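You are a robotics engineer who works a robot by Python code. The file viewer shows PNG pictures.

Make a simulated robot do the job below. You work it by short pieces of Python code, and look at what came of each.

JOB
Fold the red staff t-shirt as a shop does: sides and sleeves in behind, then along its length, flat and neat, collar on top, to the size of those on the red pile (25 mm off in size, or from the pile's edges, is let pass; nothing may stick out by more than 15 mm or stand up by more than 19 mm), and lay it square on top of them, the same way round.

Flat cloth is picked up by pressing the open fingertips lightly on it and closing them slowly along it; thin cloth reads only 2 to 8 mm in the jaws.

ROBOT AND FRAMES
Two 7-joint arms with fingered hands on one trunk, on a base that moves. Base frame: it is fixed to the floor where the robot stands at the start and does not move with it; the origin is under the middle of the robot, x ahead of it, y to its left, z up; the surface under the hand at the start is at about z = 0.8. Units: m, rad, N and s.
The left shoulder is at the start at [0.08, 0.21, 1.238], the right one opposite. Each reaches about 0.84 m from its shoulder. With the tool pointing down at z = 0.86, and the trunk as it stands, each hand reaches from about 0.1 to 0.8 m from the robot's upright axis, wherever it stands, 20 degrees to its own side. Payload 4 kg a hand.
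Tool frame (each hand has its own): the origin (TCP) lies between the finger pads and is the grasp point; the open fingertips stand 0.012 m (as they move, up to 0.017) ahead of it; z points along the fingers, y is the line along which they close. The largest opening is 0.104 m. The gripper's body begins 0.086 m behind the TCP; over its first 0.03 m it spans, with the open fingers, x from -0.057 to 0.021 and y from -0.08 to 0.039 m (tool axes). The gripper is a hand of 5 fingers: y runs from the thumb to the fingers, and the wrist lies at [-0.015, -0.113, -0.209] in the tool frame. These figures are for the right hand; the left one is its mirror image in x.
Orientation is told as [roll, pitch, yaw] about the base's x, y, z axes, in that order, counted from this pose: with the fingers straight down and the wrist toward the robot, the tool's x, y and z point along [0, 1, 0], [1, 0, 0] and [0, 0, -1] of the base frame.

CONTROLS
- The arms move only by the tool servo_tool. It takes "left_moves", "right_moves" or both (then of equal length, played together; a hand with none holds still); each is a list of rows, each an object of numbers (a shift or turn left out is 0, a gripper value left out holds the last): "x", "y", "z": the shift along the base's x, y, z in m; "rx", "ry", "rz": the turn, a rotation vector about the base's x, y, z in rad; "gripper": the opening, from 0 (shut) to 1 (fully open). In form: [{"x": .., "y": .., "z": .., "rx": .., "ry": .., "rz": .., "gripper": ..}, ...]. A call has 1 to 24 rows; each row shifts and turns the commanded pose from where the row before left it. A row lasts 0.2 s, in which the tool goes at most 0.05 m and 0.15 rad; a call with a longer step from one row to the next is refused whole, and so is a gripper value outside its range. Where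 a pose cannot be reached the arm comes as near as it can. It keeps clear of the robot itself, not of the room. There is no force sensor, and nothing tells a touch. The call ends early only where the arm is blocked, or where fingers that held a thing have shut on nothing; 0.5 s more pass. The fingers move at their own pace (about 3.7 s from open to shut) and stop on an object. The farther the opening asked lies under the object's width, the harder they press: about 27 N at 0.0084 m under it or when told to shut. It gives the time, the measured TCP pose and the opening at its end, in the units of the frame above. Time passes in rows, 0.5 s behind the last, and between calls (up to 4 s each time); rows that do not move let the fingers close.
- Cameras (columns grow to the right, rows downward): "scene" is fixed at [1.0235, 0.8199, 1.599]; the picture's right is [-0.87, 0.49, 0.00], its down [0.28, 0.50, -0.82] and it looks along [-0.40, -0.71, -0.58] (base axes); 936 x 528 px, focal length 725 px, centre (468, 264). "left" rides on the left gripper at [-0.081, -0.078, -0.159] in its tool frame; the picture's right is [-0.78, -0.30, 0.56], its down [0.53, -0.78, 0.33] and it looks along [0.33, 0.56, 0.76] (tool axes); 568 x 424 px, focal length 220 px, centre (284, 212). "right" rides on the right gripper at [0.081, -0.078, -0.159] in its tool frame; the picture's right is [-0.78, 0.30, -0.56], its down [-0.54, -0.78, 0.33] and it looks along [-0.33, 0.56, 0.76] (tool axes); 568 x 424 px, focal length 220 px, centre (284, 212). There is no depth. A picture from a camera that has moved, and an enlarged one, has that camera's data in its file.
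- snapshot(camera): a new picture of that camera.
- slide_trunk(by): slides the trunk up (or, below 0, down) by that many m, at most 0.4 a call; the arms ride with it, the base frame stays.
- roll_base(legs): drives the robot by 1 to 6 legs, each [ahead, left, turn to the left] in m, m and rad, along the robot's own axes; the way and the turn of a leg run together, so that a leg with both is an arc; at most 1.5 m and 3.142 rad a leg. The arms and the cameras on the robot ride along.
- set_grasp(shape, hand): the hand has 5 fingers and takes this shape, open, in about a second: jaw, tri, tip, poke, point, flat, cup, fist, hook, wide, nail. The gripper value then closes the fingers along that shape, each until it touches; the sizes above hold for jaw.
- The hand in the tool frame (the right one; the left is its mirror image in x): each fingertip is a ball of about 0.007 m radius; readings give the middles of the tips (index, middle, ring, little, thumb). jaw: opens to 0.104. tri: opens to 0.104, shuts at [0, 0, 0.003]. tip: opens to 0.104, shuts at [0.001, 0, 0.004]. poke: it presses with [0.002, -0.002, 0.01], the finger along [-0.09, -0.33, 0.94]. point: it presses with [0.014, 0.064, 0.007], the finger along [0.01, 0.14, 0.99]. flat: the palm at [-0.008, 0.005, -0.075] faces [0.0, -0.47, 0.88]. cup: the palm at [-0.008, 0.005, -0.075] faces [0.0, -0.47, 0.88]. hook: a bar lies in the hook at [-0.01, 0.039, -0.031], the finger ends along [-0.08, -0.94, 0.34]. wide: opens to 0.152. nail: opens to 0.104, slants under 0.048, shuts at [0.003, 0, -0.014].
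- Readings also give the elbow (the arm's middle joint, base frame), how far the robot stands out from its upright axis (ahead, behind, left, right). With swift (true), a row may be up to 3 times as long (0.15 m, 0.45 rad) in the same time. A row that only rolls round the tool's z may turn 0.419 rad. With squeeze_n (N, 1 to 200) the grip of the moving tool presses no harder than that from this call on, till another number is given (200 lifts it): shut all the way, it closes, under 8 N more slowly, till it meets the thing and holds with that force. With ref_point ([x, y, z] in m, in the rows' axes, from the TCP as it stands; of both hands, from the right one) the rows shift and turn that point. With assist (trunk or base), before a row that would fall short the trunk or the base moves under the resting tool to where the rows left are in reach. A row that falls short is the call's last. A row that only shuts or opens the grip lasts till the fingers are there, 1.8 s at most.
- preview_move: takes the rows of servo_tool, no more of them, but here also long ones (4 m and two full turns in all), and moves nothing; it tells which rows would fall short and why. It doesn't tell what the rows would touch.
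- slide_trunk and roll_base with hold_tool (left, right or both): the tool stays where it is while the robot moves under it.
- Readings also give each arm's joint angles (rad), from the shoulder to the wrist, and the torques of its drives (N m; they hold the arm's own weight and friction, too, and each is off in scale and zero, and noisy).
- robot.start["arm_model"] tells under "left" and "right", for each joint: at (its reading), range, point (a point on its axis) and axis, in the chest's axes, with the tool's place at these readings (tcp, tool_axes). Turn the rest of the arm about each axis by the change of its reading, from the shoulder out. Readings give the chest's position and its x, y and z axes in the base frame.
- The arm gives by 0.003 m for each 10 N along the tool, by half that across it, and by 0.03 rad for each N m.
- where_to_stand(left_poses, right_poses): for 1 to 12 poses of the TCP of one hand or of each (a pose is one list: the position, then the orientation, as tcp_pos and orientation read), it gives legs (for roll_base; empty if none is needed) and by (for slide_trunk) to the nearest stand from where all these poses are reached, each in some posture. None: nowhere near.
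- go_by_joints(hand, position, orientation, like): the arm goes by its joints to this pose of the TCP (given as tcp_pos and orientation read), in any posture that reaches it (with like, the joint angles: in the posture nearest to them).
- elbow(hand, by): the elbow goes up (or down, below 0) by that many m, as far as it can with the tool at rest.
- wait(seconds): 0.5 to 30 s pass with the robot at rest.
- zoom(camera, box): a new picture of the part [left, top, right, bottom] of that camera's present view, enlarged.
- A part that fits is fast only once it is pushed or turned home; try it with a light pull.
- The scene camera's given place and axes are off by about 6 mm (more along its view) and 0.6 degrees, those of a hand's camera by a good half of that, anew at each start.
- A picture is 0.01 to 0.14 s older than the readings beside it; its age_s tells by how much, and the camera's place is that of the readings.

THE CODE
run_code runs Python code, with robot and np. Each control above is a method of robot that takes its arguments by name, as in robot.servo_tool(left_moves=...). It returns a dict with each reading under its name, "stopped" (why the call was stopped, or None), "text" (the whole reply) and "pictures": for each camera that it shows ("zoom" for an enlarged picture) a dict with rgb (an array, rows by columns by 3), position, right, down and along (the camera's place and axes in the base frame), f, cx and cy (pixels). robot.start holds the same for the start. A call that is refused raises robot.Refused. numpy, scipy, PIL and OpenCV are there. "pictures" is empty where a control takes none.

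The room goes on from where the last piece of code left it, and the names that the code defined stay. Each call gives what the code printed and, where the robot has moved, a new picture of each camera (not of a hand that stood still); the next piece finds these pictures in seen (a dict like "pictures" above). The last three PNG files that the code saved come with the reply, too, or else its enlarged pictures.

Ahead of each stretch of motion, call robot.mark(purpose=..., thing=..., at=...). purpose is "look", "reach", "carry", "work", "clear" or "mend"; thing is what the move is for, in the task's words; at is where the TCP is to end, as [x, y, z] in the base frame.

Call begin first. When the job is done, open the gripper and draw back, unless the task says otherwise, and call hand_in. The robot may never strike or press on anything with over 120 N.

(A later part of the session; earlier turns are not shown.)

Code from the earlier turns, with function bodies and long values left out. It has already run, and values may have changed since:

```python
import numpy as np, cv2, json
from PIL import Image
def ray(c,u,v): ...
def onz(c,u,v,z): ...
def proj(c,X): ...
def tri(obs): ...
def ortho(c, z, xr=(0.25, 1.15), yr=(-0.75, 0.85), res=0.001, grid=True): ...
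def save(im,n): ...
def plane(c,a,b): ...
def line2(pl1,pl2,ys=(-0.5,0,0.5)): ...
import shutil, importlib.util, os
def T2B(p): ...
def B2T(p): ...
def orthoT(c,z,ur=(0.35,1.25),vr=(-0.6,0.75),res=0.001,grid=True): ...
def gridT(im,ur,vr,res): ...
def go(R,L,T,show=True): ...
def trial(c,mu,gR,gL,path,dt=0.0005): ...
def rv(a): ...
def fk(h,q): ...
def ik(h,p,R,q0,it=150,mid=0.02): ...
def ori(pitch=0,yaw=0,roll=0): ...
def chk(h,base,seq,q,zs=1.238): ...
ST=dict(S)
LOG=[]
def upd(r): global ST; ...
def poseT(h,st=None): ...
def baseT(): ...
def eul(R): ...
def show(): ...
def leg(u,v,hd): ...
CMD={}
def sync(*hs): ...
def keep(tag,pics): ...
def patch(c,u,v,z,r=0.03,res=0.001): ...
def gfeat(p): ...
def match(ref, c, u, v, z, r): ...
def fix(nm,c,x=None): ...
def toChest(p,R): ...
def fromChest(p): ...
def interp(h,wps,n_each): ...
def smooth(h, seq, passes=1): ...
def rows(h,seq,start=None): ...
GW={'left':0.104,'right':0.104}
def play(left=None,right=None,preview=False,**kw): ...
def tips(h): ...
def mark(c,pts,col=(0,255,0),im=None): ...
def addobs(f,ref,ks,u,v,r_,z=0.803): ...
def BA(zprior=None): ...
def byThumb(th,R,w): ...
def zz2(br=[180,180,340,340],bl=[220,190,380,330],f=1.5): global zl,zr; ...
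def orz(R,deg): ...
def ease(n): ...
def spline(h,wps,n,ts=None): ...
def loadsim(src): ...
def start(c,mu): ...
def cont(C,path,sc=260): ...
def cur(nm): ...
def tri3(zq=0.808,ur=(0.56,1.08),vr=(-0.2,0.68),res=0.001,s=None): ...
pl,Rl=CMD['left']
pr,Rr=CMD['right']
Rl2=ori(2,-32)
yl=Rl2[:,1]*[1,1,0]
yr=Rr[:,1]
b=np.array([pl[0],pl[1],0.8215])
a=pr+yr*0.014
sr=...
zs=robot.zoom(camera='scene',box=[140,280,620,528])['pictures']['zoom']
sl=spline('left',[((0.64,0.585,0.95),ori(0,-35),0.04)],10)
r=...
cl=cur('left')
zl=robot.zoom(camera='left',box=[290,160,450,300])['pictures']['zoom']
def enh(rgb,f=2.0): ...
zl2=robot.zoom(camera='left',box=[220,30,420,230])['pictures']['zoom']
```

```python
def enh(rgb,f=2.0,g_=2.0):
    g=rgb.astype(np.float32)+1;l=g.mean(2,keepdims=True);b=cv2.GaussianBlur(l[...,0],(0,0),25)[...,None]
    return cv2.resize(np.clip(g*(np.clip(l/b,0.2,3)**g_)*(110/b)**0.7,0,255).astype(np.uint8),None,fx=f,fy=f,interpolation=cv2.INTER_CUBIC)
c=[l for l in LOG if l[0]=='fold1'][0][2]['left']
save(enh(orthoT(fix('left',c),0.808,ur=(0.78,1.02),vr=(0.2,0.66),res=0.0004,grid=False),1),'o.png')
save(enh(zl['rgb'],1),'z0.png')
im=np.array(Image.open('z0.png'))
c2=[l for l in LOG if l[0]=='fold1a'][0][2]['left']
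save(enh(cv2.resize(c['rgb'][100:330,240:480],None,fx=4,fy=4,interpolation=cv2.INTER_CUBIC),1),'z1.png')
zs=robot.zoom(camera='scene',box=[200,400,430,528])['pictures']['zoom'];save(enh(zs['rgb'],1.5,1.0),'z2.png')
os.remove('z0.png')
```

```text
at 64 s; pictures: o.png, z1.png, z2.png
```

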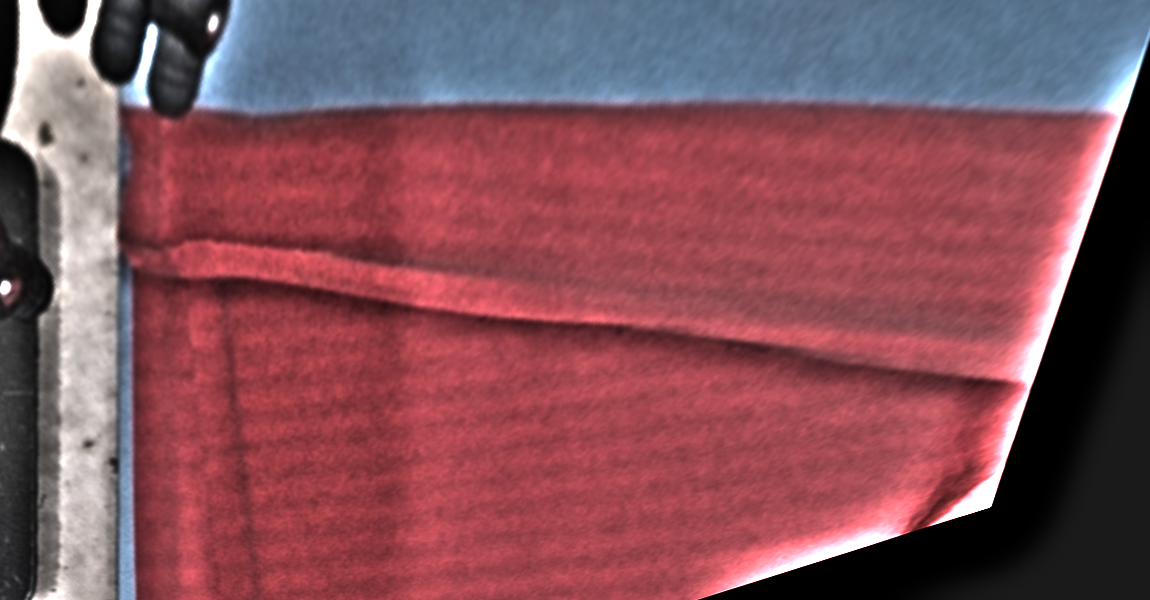

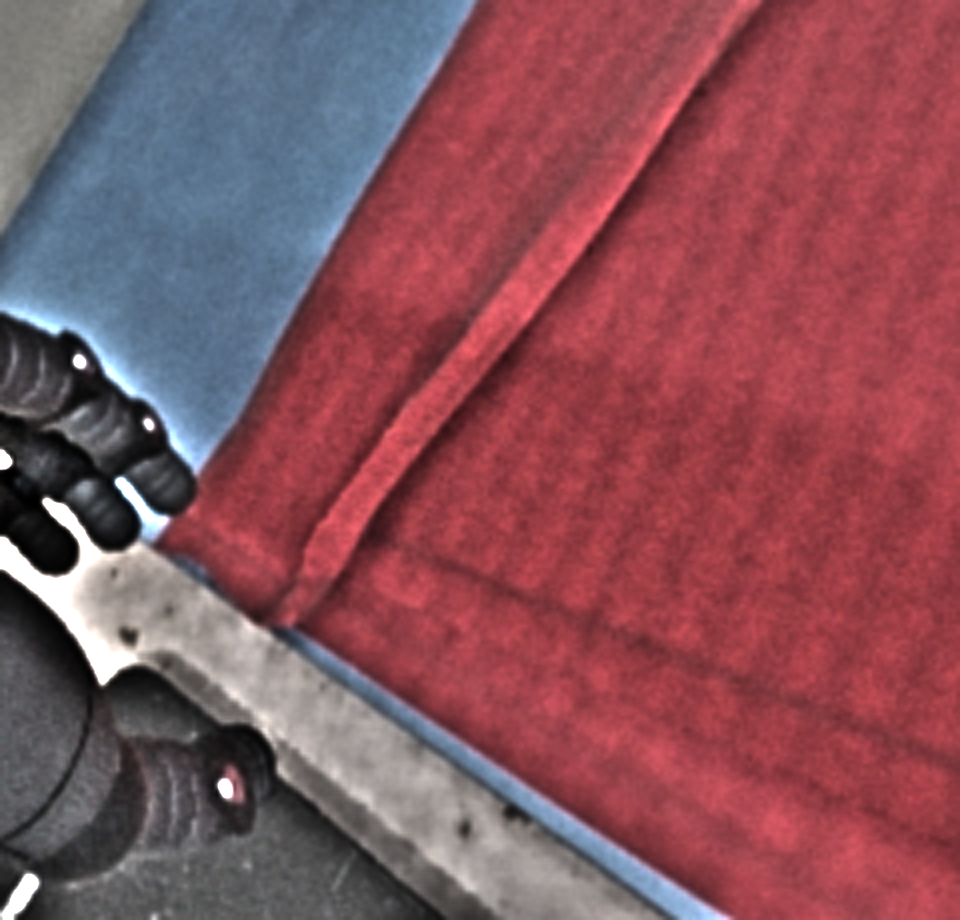

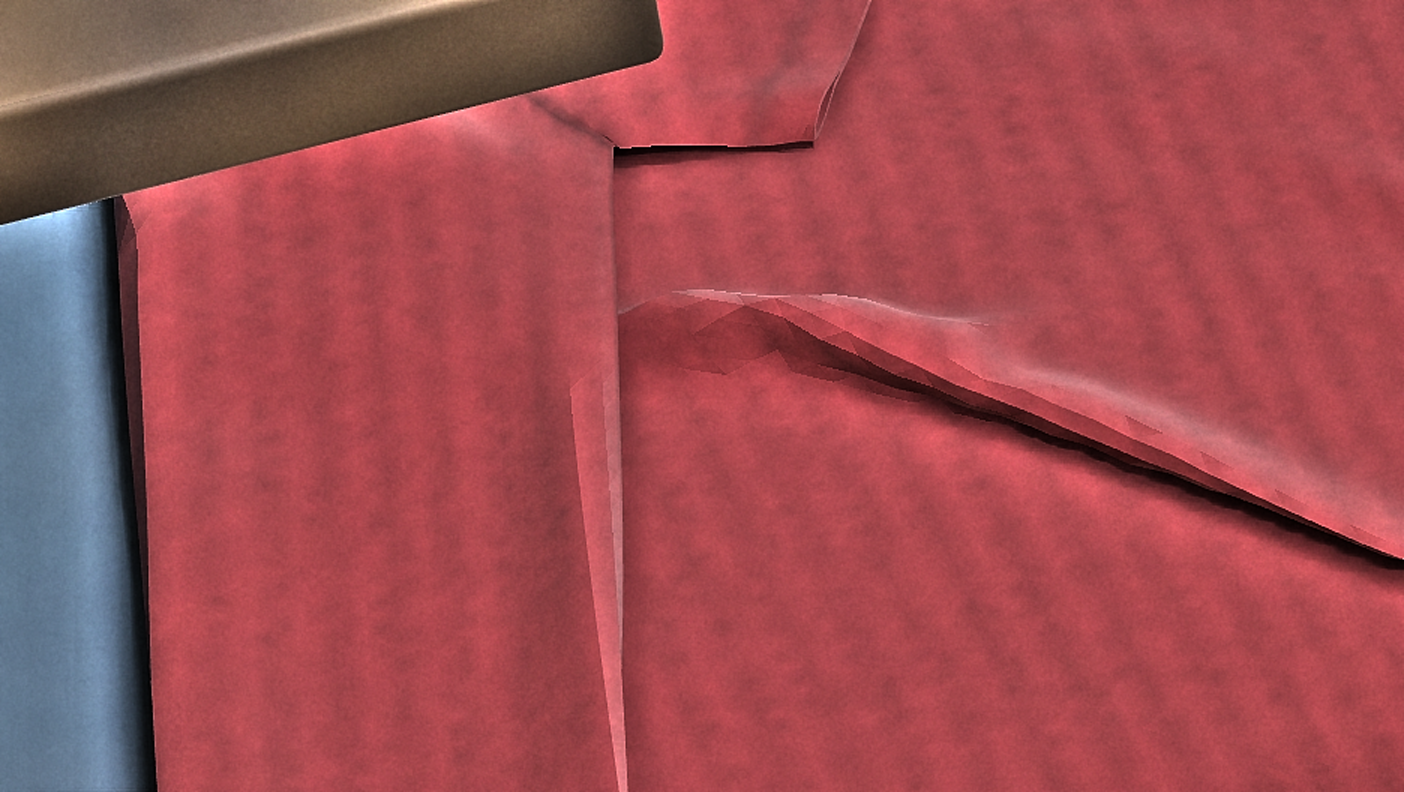

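```python
sync('right')
robot.mark(purpose='work',thing='red t-shirt: smooth the pleat out of the back',at=T2B([0.79,0.562,0.813]).tolist())
sl=spline('left',[((0.765,0.53,0.85),ori(1,-5),0.088),((0.778,0.525,0.825),ori(1,0),0.09),((0.778,0.525,0.8125),None,None)],16,[2.2,3,4])
sr=spline('right',[((0.682,0.105,0.85),ori(8),0.03),((0.68,0.11,0.825),ori(0),0.03),((0.68,0.11,0.812),None,None)],16,[2.2,3,4])
def gsteps(seq,w0,minstep=0.004):
    # send the opening only in steps of 4 mm or more
    out=[];last=w0;wend=seq[-1][2]
    for p,R,w in seq:
        if abs(w-last)>=minstep and (abs(w-wend)>=minstep or abs(w-wend)<1e-9): last=w
        elif abs(w-last)>=minstep: last=wend
        out.append((p,R,last))
    return out
sl=gsteps(sl,GW['left']);sr=gsteps(sr,GW['right'])
r=play(sl,sr,preview=True)
if 'fall short' not in r['text']:
    r=play(sl,sr);show();print(tips('left').round(4),tips('right').round(4),ST['left_joint torques'],ST['right_joint torques'])
```

```text
every row is in reach
left fingertips at the last pose, as now bent (base frame): [[0.88, 0.378, 0.809], [0.883, 0.395, 0.809], [0.886, 0.411, 0.813], [0.891, 0.426, 0.825], [0.827, 0.393, 0.809]]
right fingertips at the last pose, as now bent (base frame): [[0.72, -0.004, 0.808], [0.718, -0.02, 0.808], [0.715, -0.037, 0.811], [0.716, -0.053, 0.824], [0.656, 0.001, 0.809]]
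left err mm [-0.8 -0.8  1.1] deg 0.2 w 0.0901
right err mm [-0.4 -0.5  1.4] deg 0.0 w 0.03
t 67.5 base [ 0.216  0.311 -0.24 ] chest z 1.2378
left [0.7772 0.5242 0.8136] z-axis [ 0.018  0.002 -1.   ] y-axis [ 1.    -0.003  0.018] w 0.0901 elb [0.38 0.64 0.98] q [0.845, 0.536, -1.178, 1.456, 0.26, -1.038, 0.38]
right [0.6796 0.1095 0.8134] z-axis [ 0.  0. -1.] y-axis [ 1. -0.  0.] w 0.03 elb [0.38 0.33 1.06] q [-1.14, 0.904, 1.967, 1.789, -0.262, -1.025, -1.059]
[[0.8295 0.5185 0.8114]
 [0.8295 0.5351 0.8104]
 [0.8296 0.5503 0.814 ]
 [0.8295 0.5667 0.83  ]
 [0.7245 0.5239 0.8096]] [[0.7017 0.1155 0.8088]
 [0.7017 0.0975 0.8094]
 [0.7021 0.0827 0.8128]
 [0.7047 0.0672 0.826 ]
 [0.6561 0.1101 0.8105]] [-1.11, 10.94, 3.94, 4.36, -0.15, 0.48, -0.07] [-0.65, 5.49, -2.87, 2.39, 0.3, 0.26, 0.0]
at 68 s; pictures: scene, right, left
```

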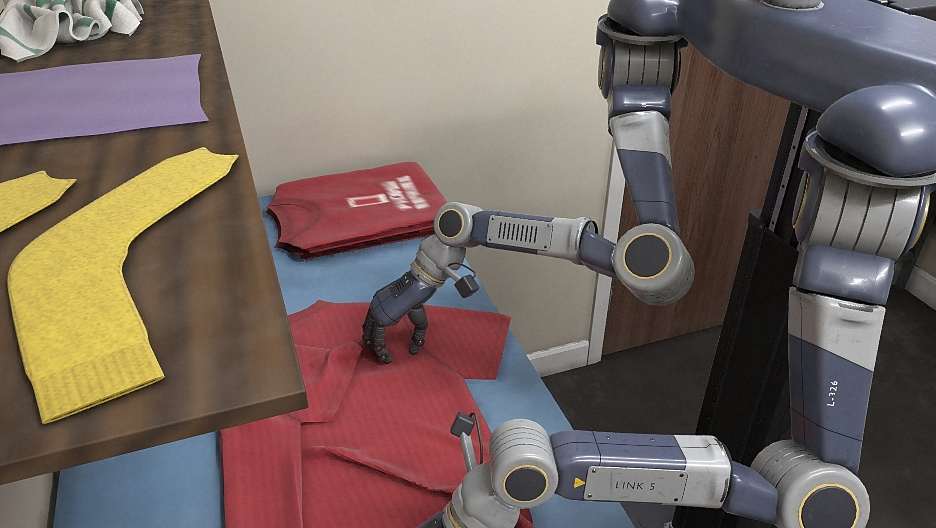

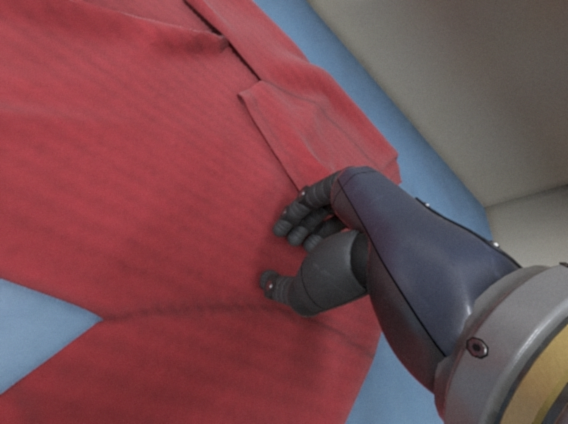

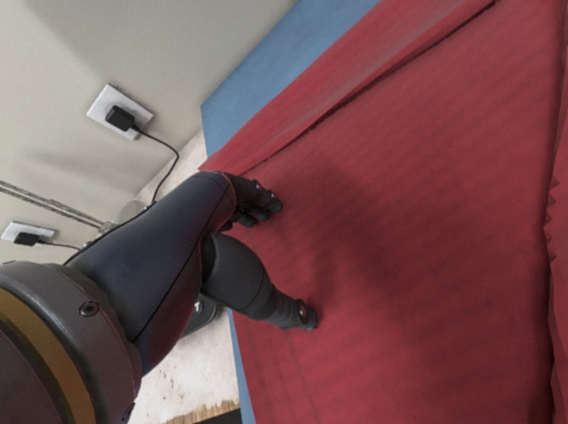

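```python
sl=spline('left',[((0.786,0.560,0.813),None,None)],8)
r=play(sl);print(ST['left_joint torques'])
zs=robot.zoom(camera='scene',box=[140,280,620,528])['pictures']['zoom']
tri3(s=zs,ur=(0.45,1.08),zq=0.805)
```

```text
left err mm [-0.5 -0.1  0.5] deg 0.2 w 0.0888
[-0.33, 11.69, 4.58, 4.28, -0.52, 0.72, -0.1]
at 70 s; pictures: scene, left, o.png
```

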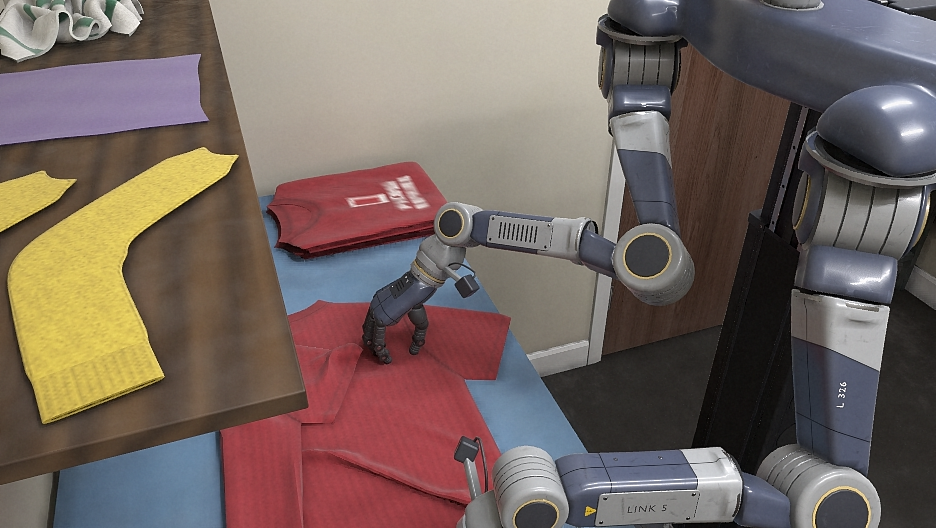

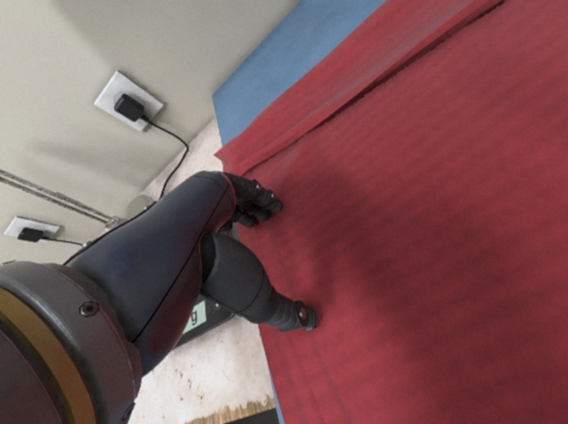

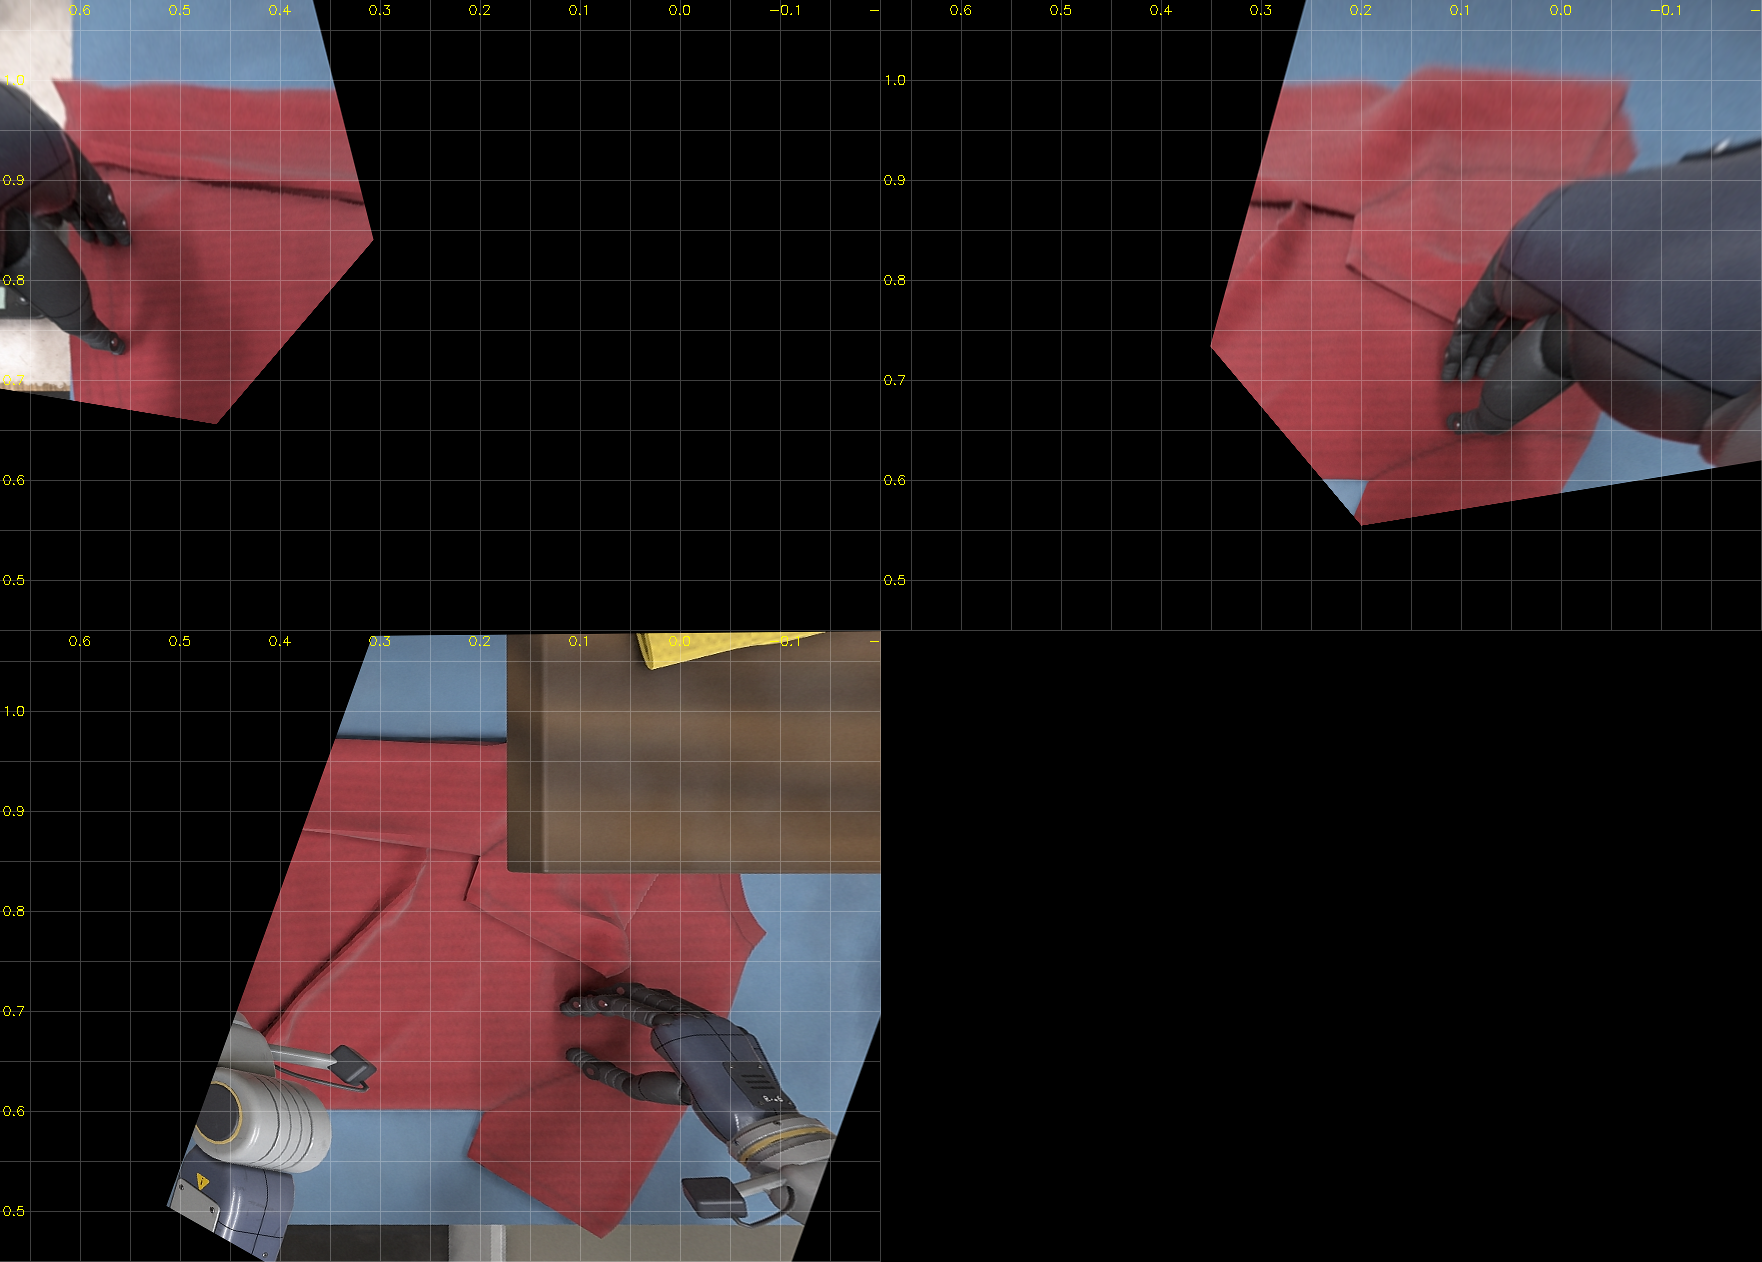

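```python
keep('stroke1',seen)
a=enh(orthoT(fix('left',cur('left')),0.804,ur=(0.62,1.02),vr=(0.3,0.66),res=0.0005),1)
b=enh(orthoT(fix('left',[l for l in LOG if l[0]=='hemview'][0][2]['left']),0.804,ur=(0.62,1.02),vr=(0.3,0.66),res=0.0005),1)
save(np.concatenate([a,b],1),'o.png')
zs=robot.zoom(camera='scene',box=[280,400,510,528])['pictures']['zoom'];save(enh(zs['rgb'],1.5,1.0),'z2.png')
zr=robot.zoom(camera='right',box=[0,0,300,220])['pictures']['zoom'];save(enh(zr['rgb'],2,1.0),'z1.png')
```

```text
at 70 s; pictures: o.png, z2.png, z1.png
```

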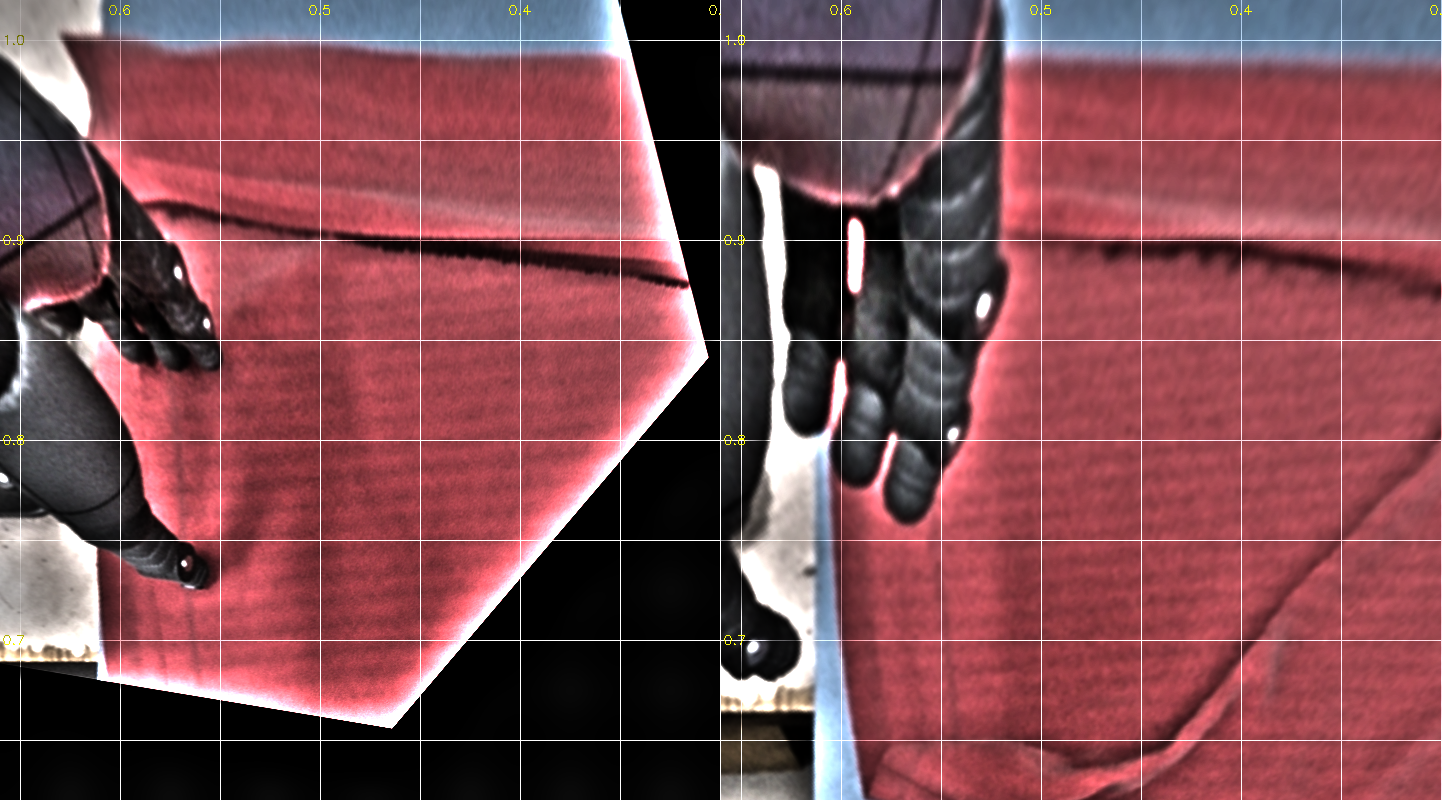

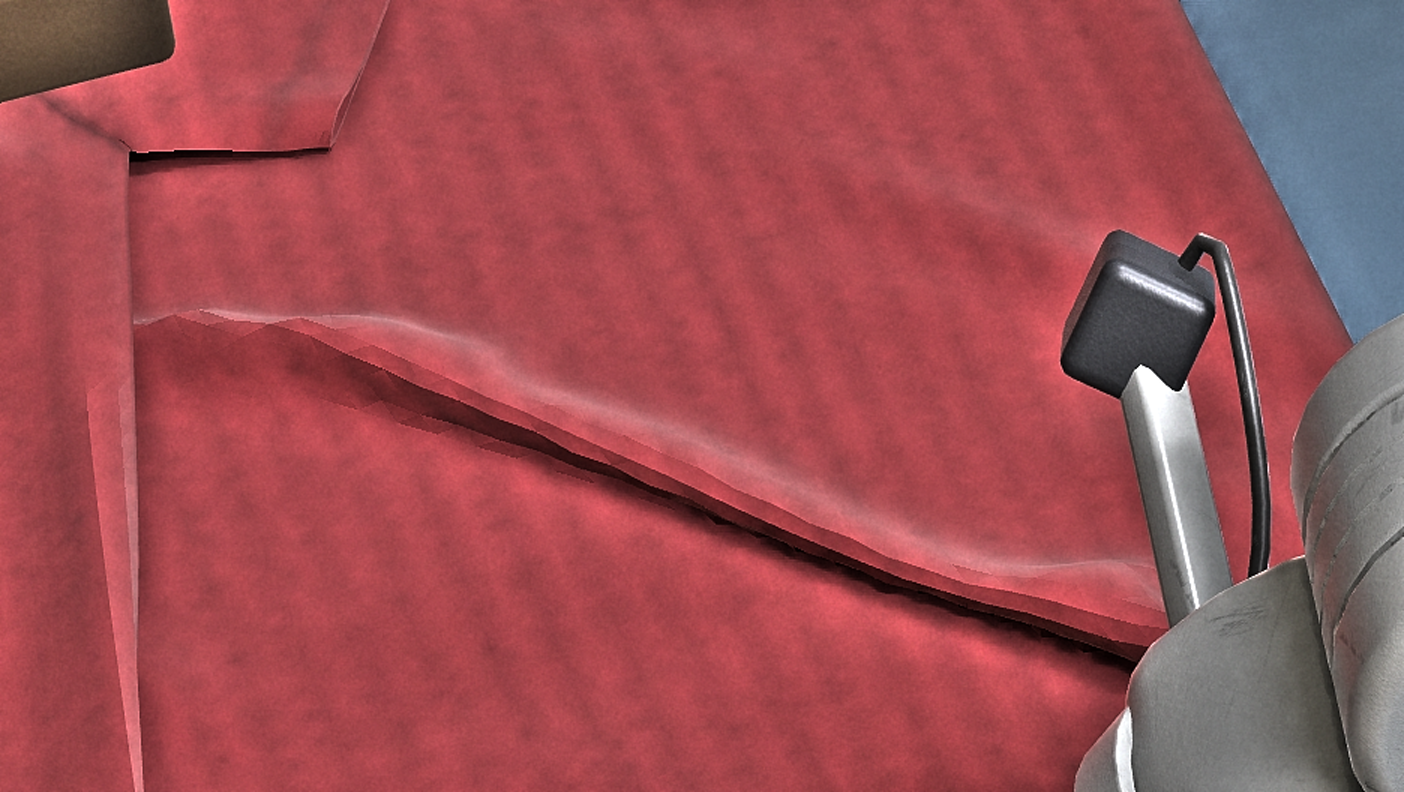

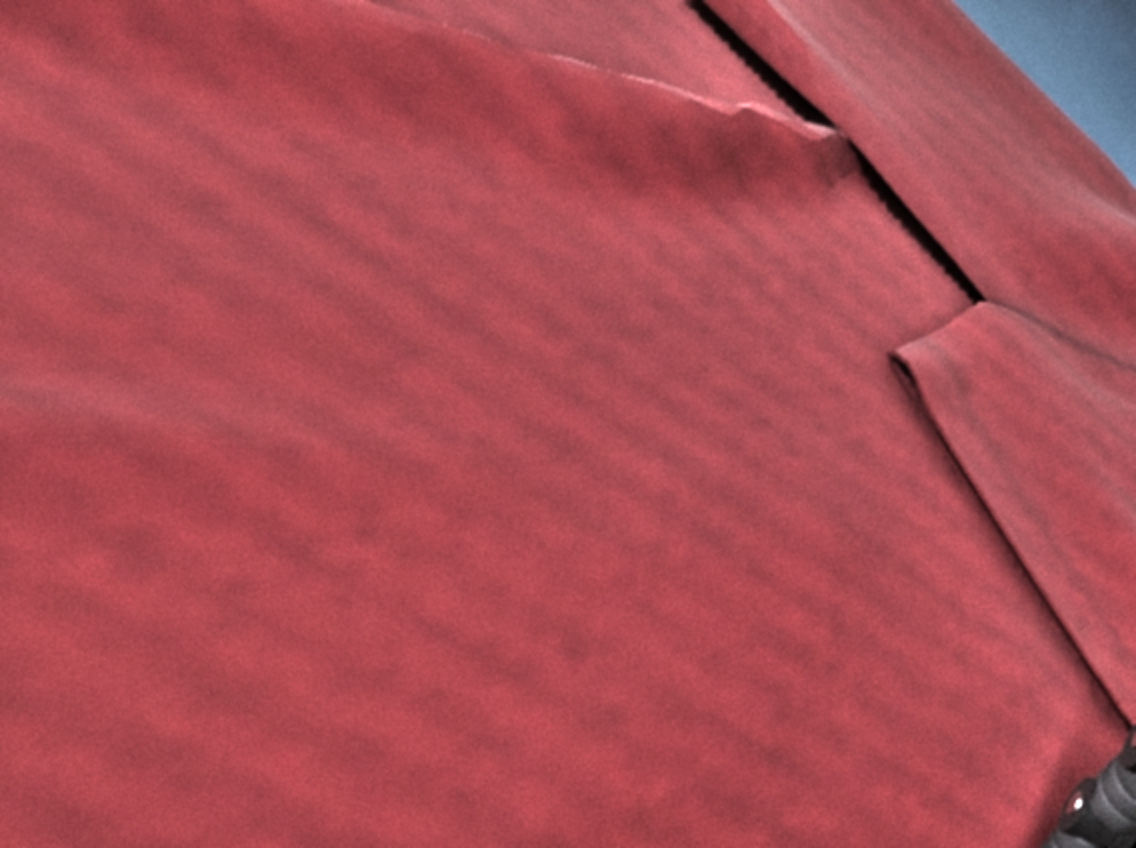

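```python
robot.mark(purpose='work',thing='red t-shirt: open the rolled near hem corner',at=T2B([0.686,0.565,0.83]).tolist())
sl=gsteps(spline('left',[((0.775,0.561,0.835),None,0.08),((0.69,0.565,0.85),ori(-3,-15),0.02)],13,[1,4]),GW['left'])
r=play(sl,preview=True)
if 'fall short' not in r['text']: r=play(sl)
cl=cur('left');save(enh(orthoT(fix('left',cl),0.805,ur=(0.55,0.85),vr=(0.33,0.66),res=0.0004),1,1.5),'o.png')
zl=robot.zoom(camera='left',box=[250,150,568,424])['pictures']['zoom'];save(enh(zl['rgb'],2,1.5),'z1.png')
```

```text
every row is in reach
left fingertips at the last pose, as now bent (base frame): [[0.819, 0.416, 0.843], [0.826, 0.431, 0.843], [0.833, 0.446, 0.847], [0.84, 0.46, 0.863], [0.726, 0.466, 0.85]]
left err mm [ 0.2 -0.5  0.3] deg 0.1 w 0.0203
at 73 s; pictures: scene, right, left, o.png, z1.png
```

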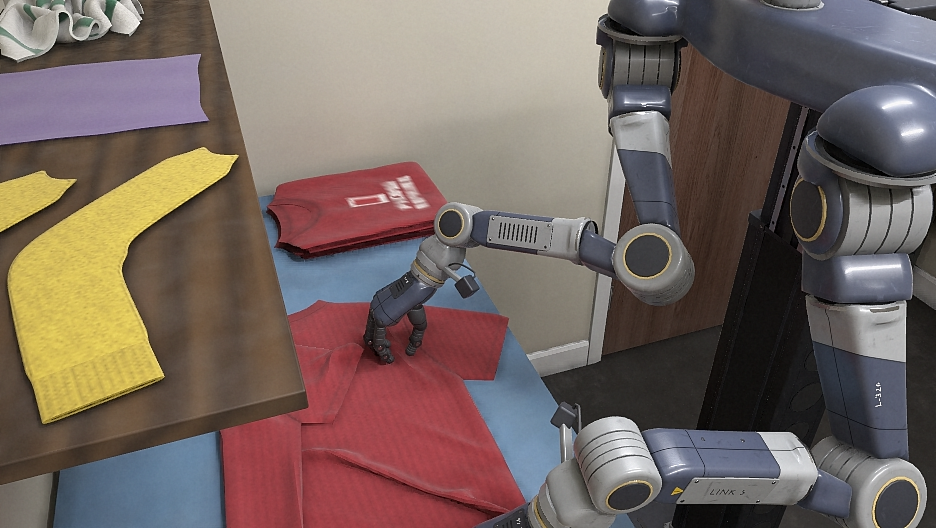

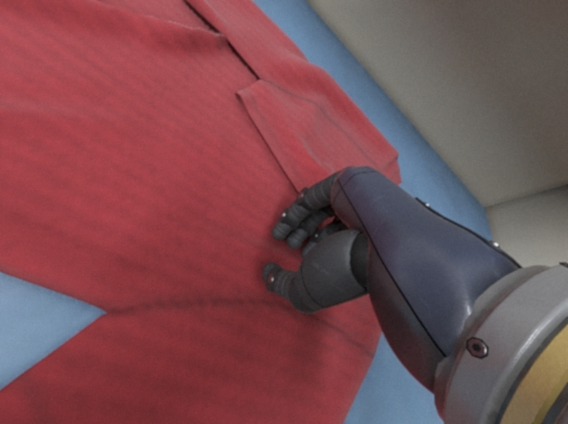

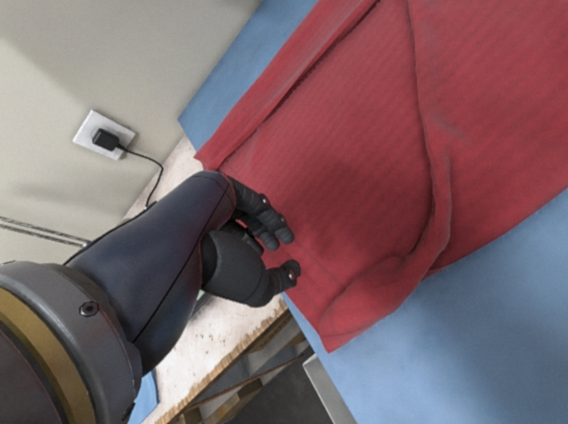

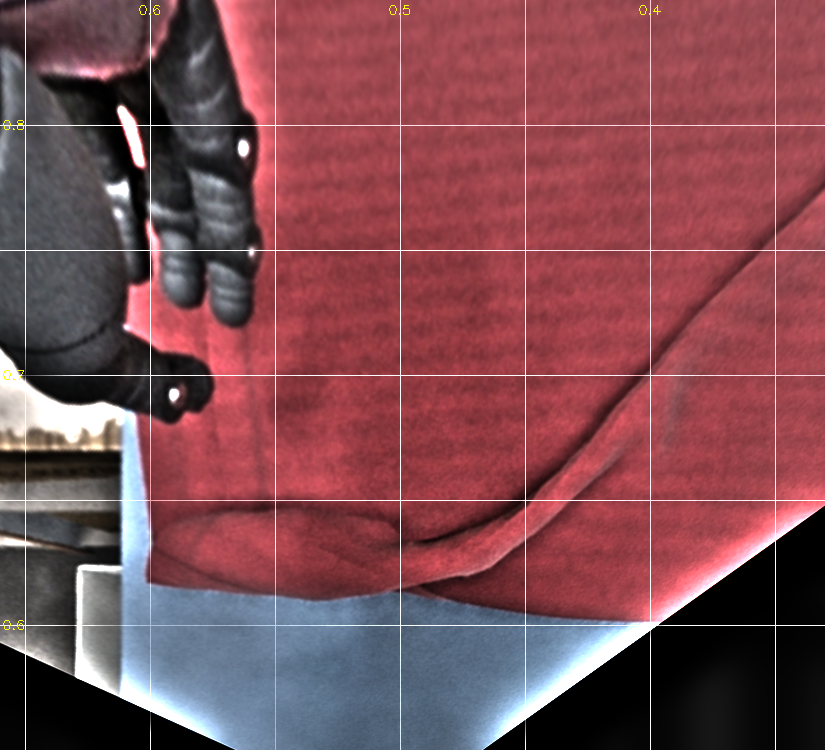

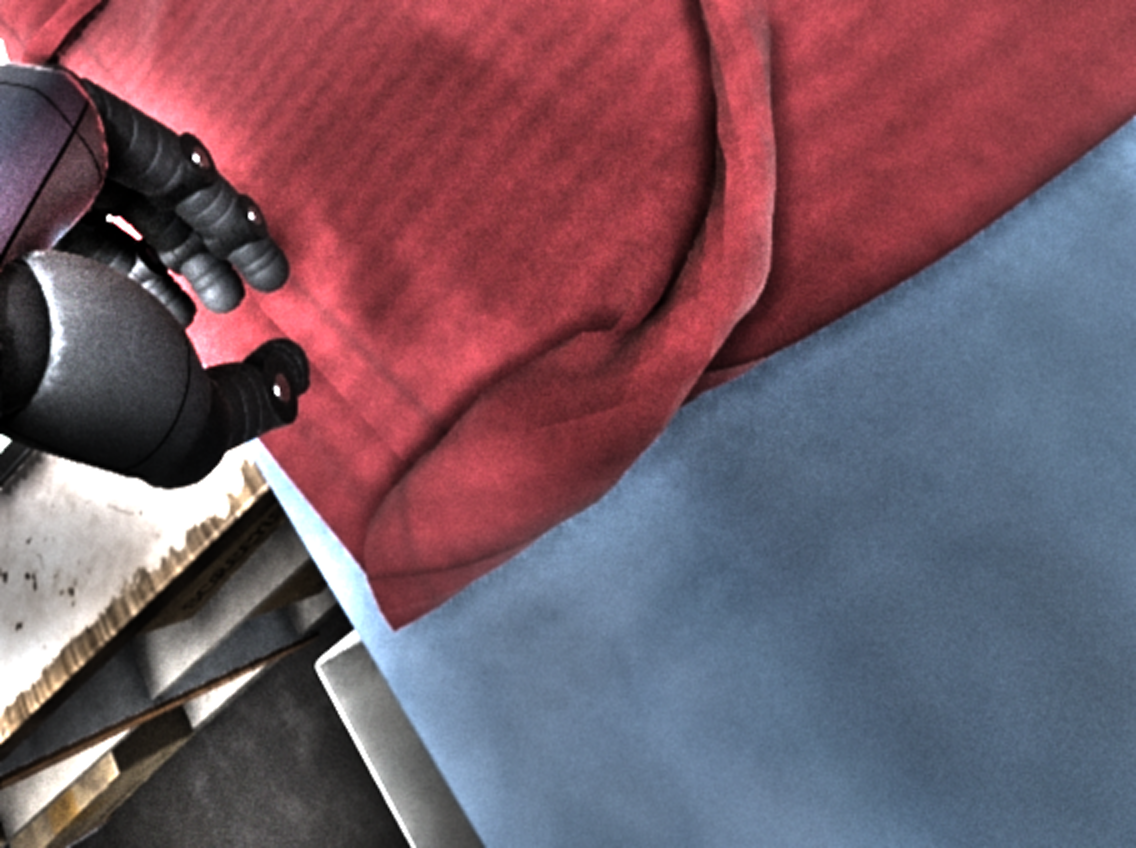

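```python
print(ST['right_grip_width'],ST['right_fingertips'],poseT('right')[0])
def byFingers(f,w,dz,yaw,h='left'):
    # pose that keeps the point between index and middle tips at f, with the thumb tip dz higher
    s=w+0.014;pit=-np.degrees(np.arcsin((dz-0.0008)/s));R=ori(pit,yaw)
    return (np.array(f)-R@np.array([0.002 if h=='left' else -0.002,s/2,0.004]),R,w)
f=np.array([0.70,0.555,0.8085])
sl=spline('left',[byFingers(f+[0,0,0.012],0.02,0.003,-6),byFingers(f,0.02,0.003,-6)],6)
sl+=[byFingers(f,w,0.003,-6) for w in np.linspace(0.02,0.104,17)[1:]]
sl+=[sl[-1]]
r=play(sl,preview=True)
if 'fall short' not in r['text']: r=play(sl);print(tips('left').round(4))
cl=cur('left');save(enh(orthoT(fix('left',cl),0.805,ur=(0.5,0.8),vr=(0.33,0.66),res=0.0004),1,1.5),'o.png')
zl=robot.zoom(camera='left',box=[250,150,568,424])['pictures']['zoom'];save(enh(zl['rgb'],2,1.5),'z1.png')
```

```text
0.0243 [[0.0053, 0.0175, 0.0022], [-0.0106, 0.0193, 0.0033], [-0.0271, 0.0153, 0.0012], [-0.0425, 0.0158, -0.0116], [0.0, -0.0172, 0.002]] [0.67960269 0.10977226 0.8131    ]
every row is in reach
left fingertips at the last pose, as now bent (base frame): [[0.737, 0.436, 0.81], [0.745, 0.451, 0.809], [0.75, 0.466, 0.813], [0.756, 0.481, 0.825], [0.712, 0.448, 0.812]]
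left err mm [ 1.  -0.6  0.9] deg 0.1 w 0.1028
[[0.6986 0.547  0.8111]
 [0.7023 0.5635 0.8091]
 [0.7049 0.58   0.8125]
 [0.7003 0.5954 0.8312]
 [0.5838 0.5651 0.8138]]
at 79 s; pictures: scene, left, o.png, z1.png
```

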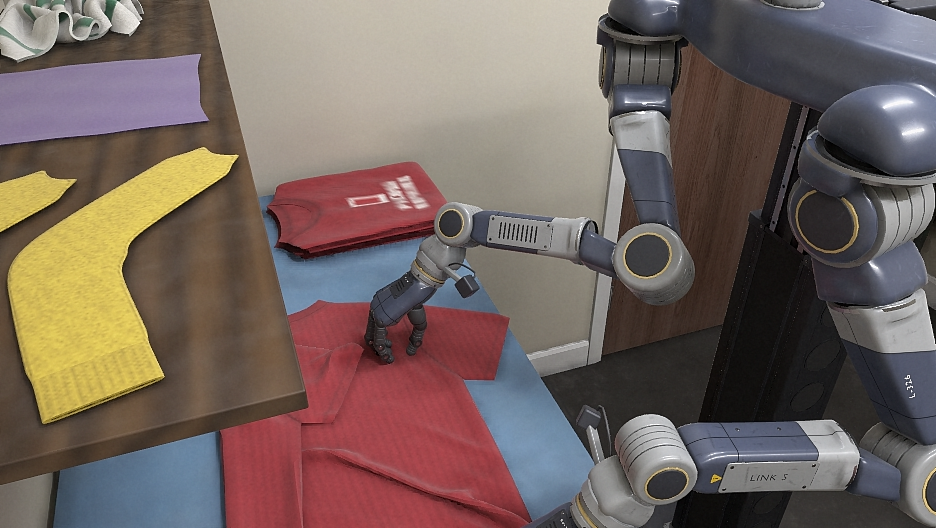

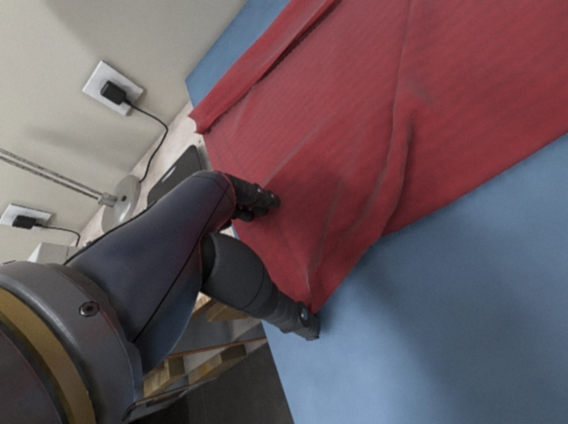

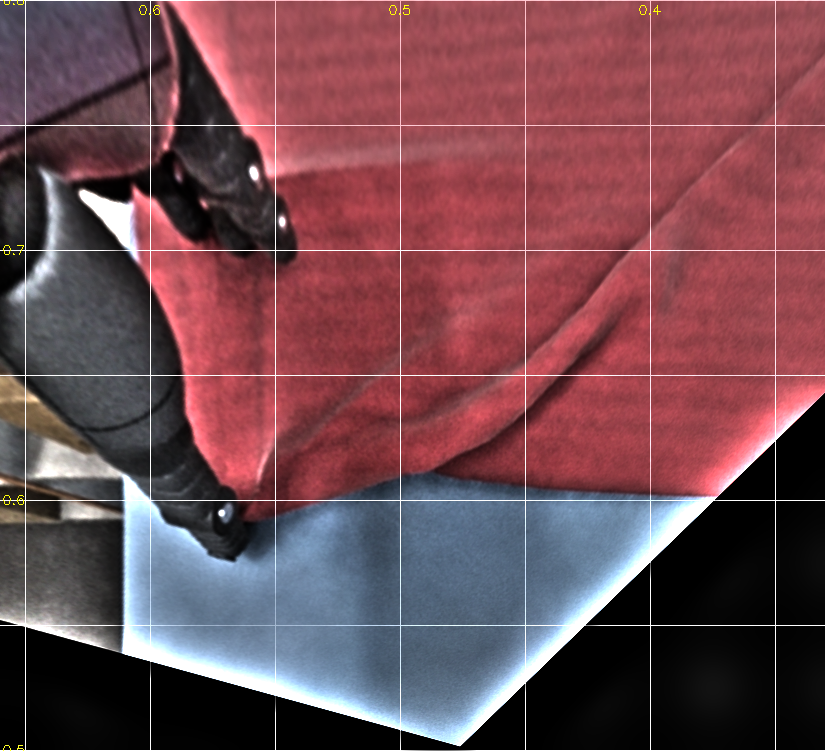

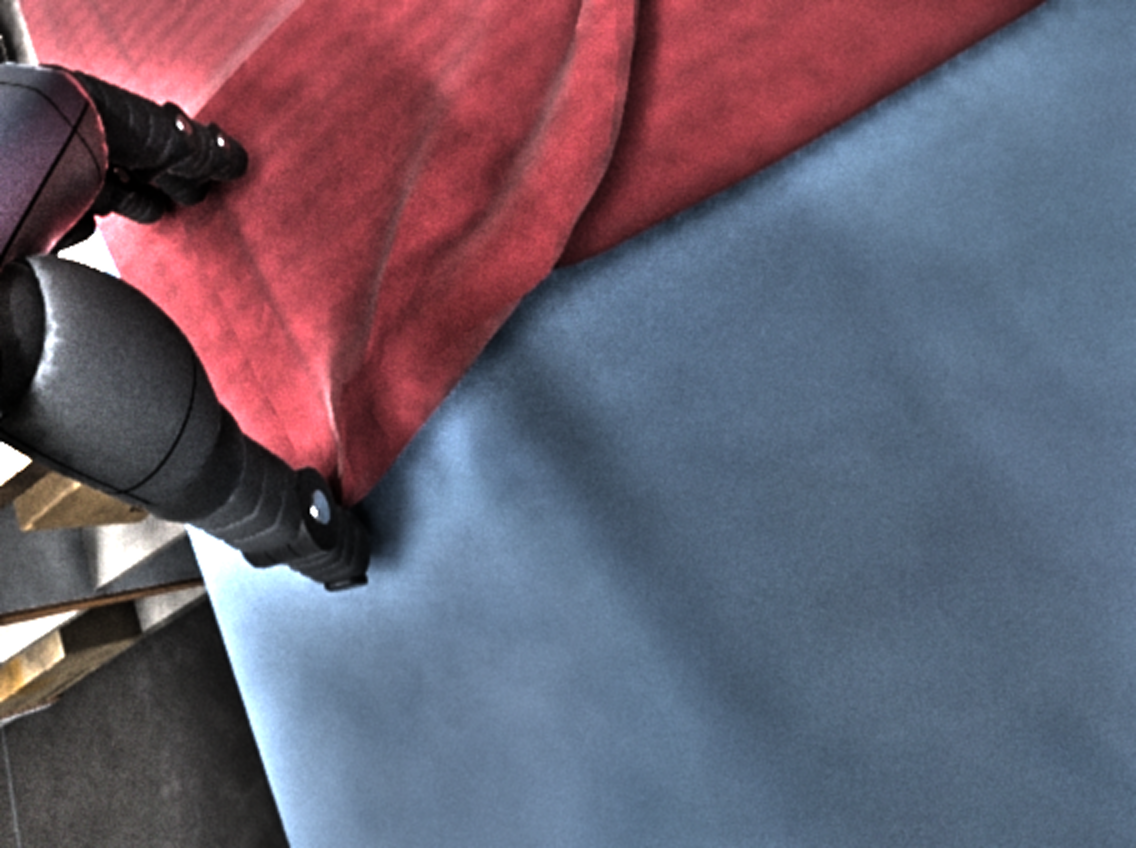

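```python
robot.mark(purpose='work',thing='red t-shirt: slide it so the near sleeve overhangs',at=T2B(CMD['right'][0]+[-0.025,0,0]).tolist())
sl=spline('left',[(CMD['left'][0]+[-0.002,0,-0.0008],None,None),(CMD['left'][0]+[-0.025,0,-0.0008],None,None)],7,[1,5])
sr=spline('right',[(CMD['right'][0]+[-0.002,0,-0.0005],None,None),(CMD['right'][0]+[-0.025,0,-0.0005],None,None)],7,[1,5])
r=play(sl,sr,preview=True)
if 'fall short' not in r['text']: r=play(sl,sr);show()
zs=robot.zoom(camera='scene',box=[140,280,620,528])['pictures']['zoom']
tri3(s=zs,ur=(0.42,1.05),zq=0.805)
```

```text
every row is in reach
left fingertips at the last pose, as now bent (base frame): [[0.754, 0.428, 0.809], [0.76, 0.444, 0.808], [0.766, 0.46, 0.811], [0.765, 0.476, 0.83], [0.644, 0.465, 0.812]]
right fingertips at the last pose, as now bent (base frame): [[0.682, 0.003, 0.808], [0.68, -0.014, 0.808], [0.672, -0.029, 0.812], [0.671, -0.045, 0.824], [0.646, 0.003, 0.809]]
left err mm [ 1.6 -0.2  0.9] deg 0.5 w 0.103
right err mm [ 0.1 -0.3  1.7] deg 0.2 w 0.022
t 80.5 base [ 0.216  0.311 -0.24 ] chest z 1.2379
left [0.6178 0.5589 0.8137] z-axis [-0.01   0.001 -1.   ] y-axis [ 0.994 -0.106 -0.01 ] w 0.103 elb [0.24 0.72 1.02] q [1.777, 0.712, -2.091, 1.939, 0.37, -0.942, 0.396]
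right [0.6551 0.1097 0.8132] z-axis [ 0.003 -0.    -1.   ] y-axis [ 1.    -0.     0.003] w 0.022 elb [0.36 0.33 1.06] q [-1.22, 0.894, 2.047, 1.862, -0.202, -1.038, -1.087]
at 81 s; pictures: scene, right, left, o.png
```

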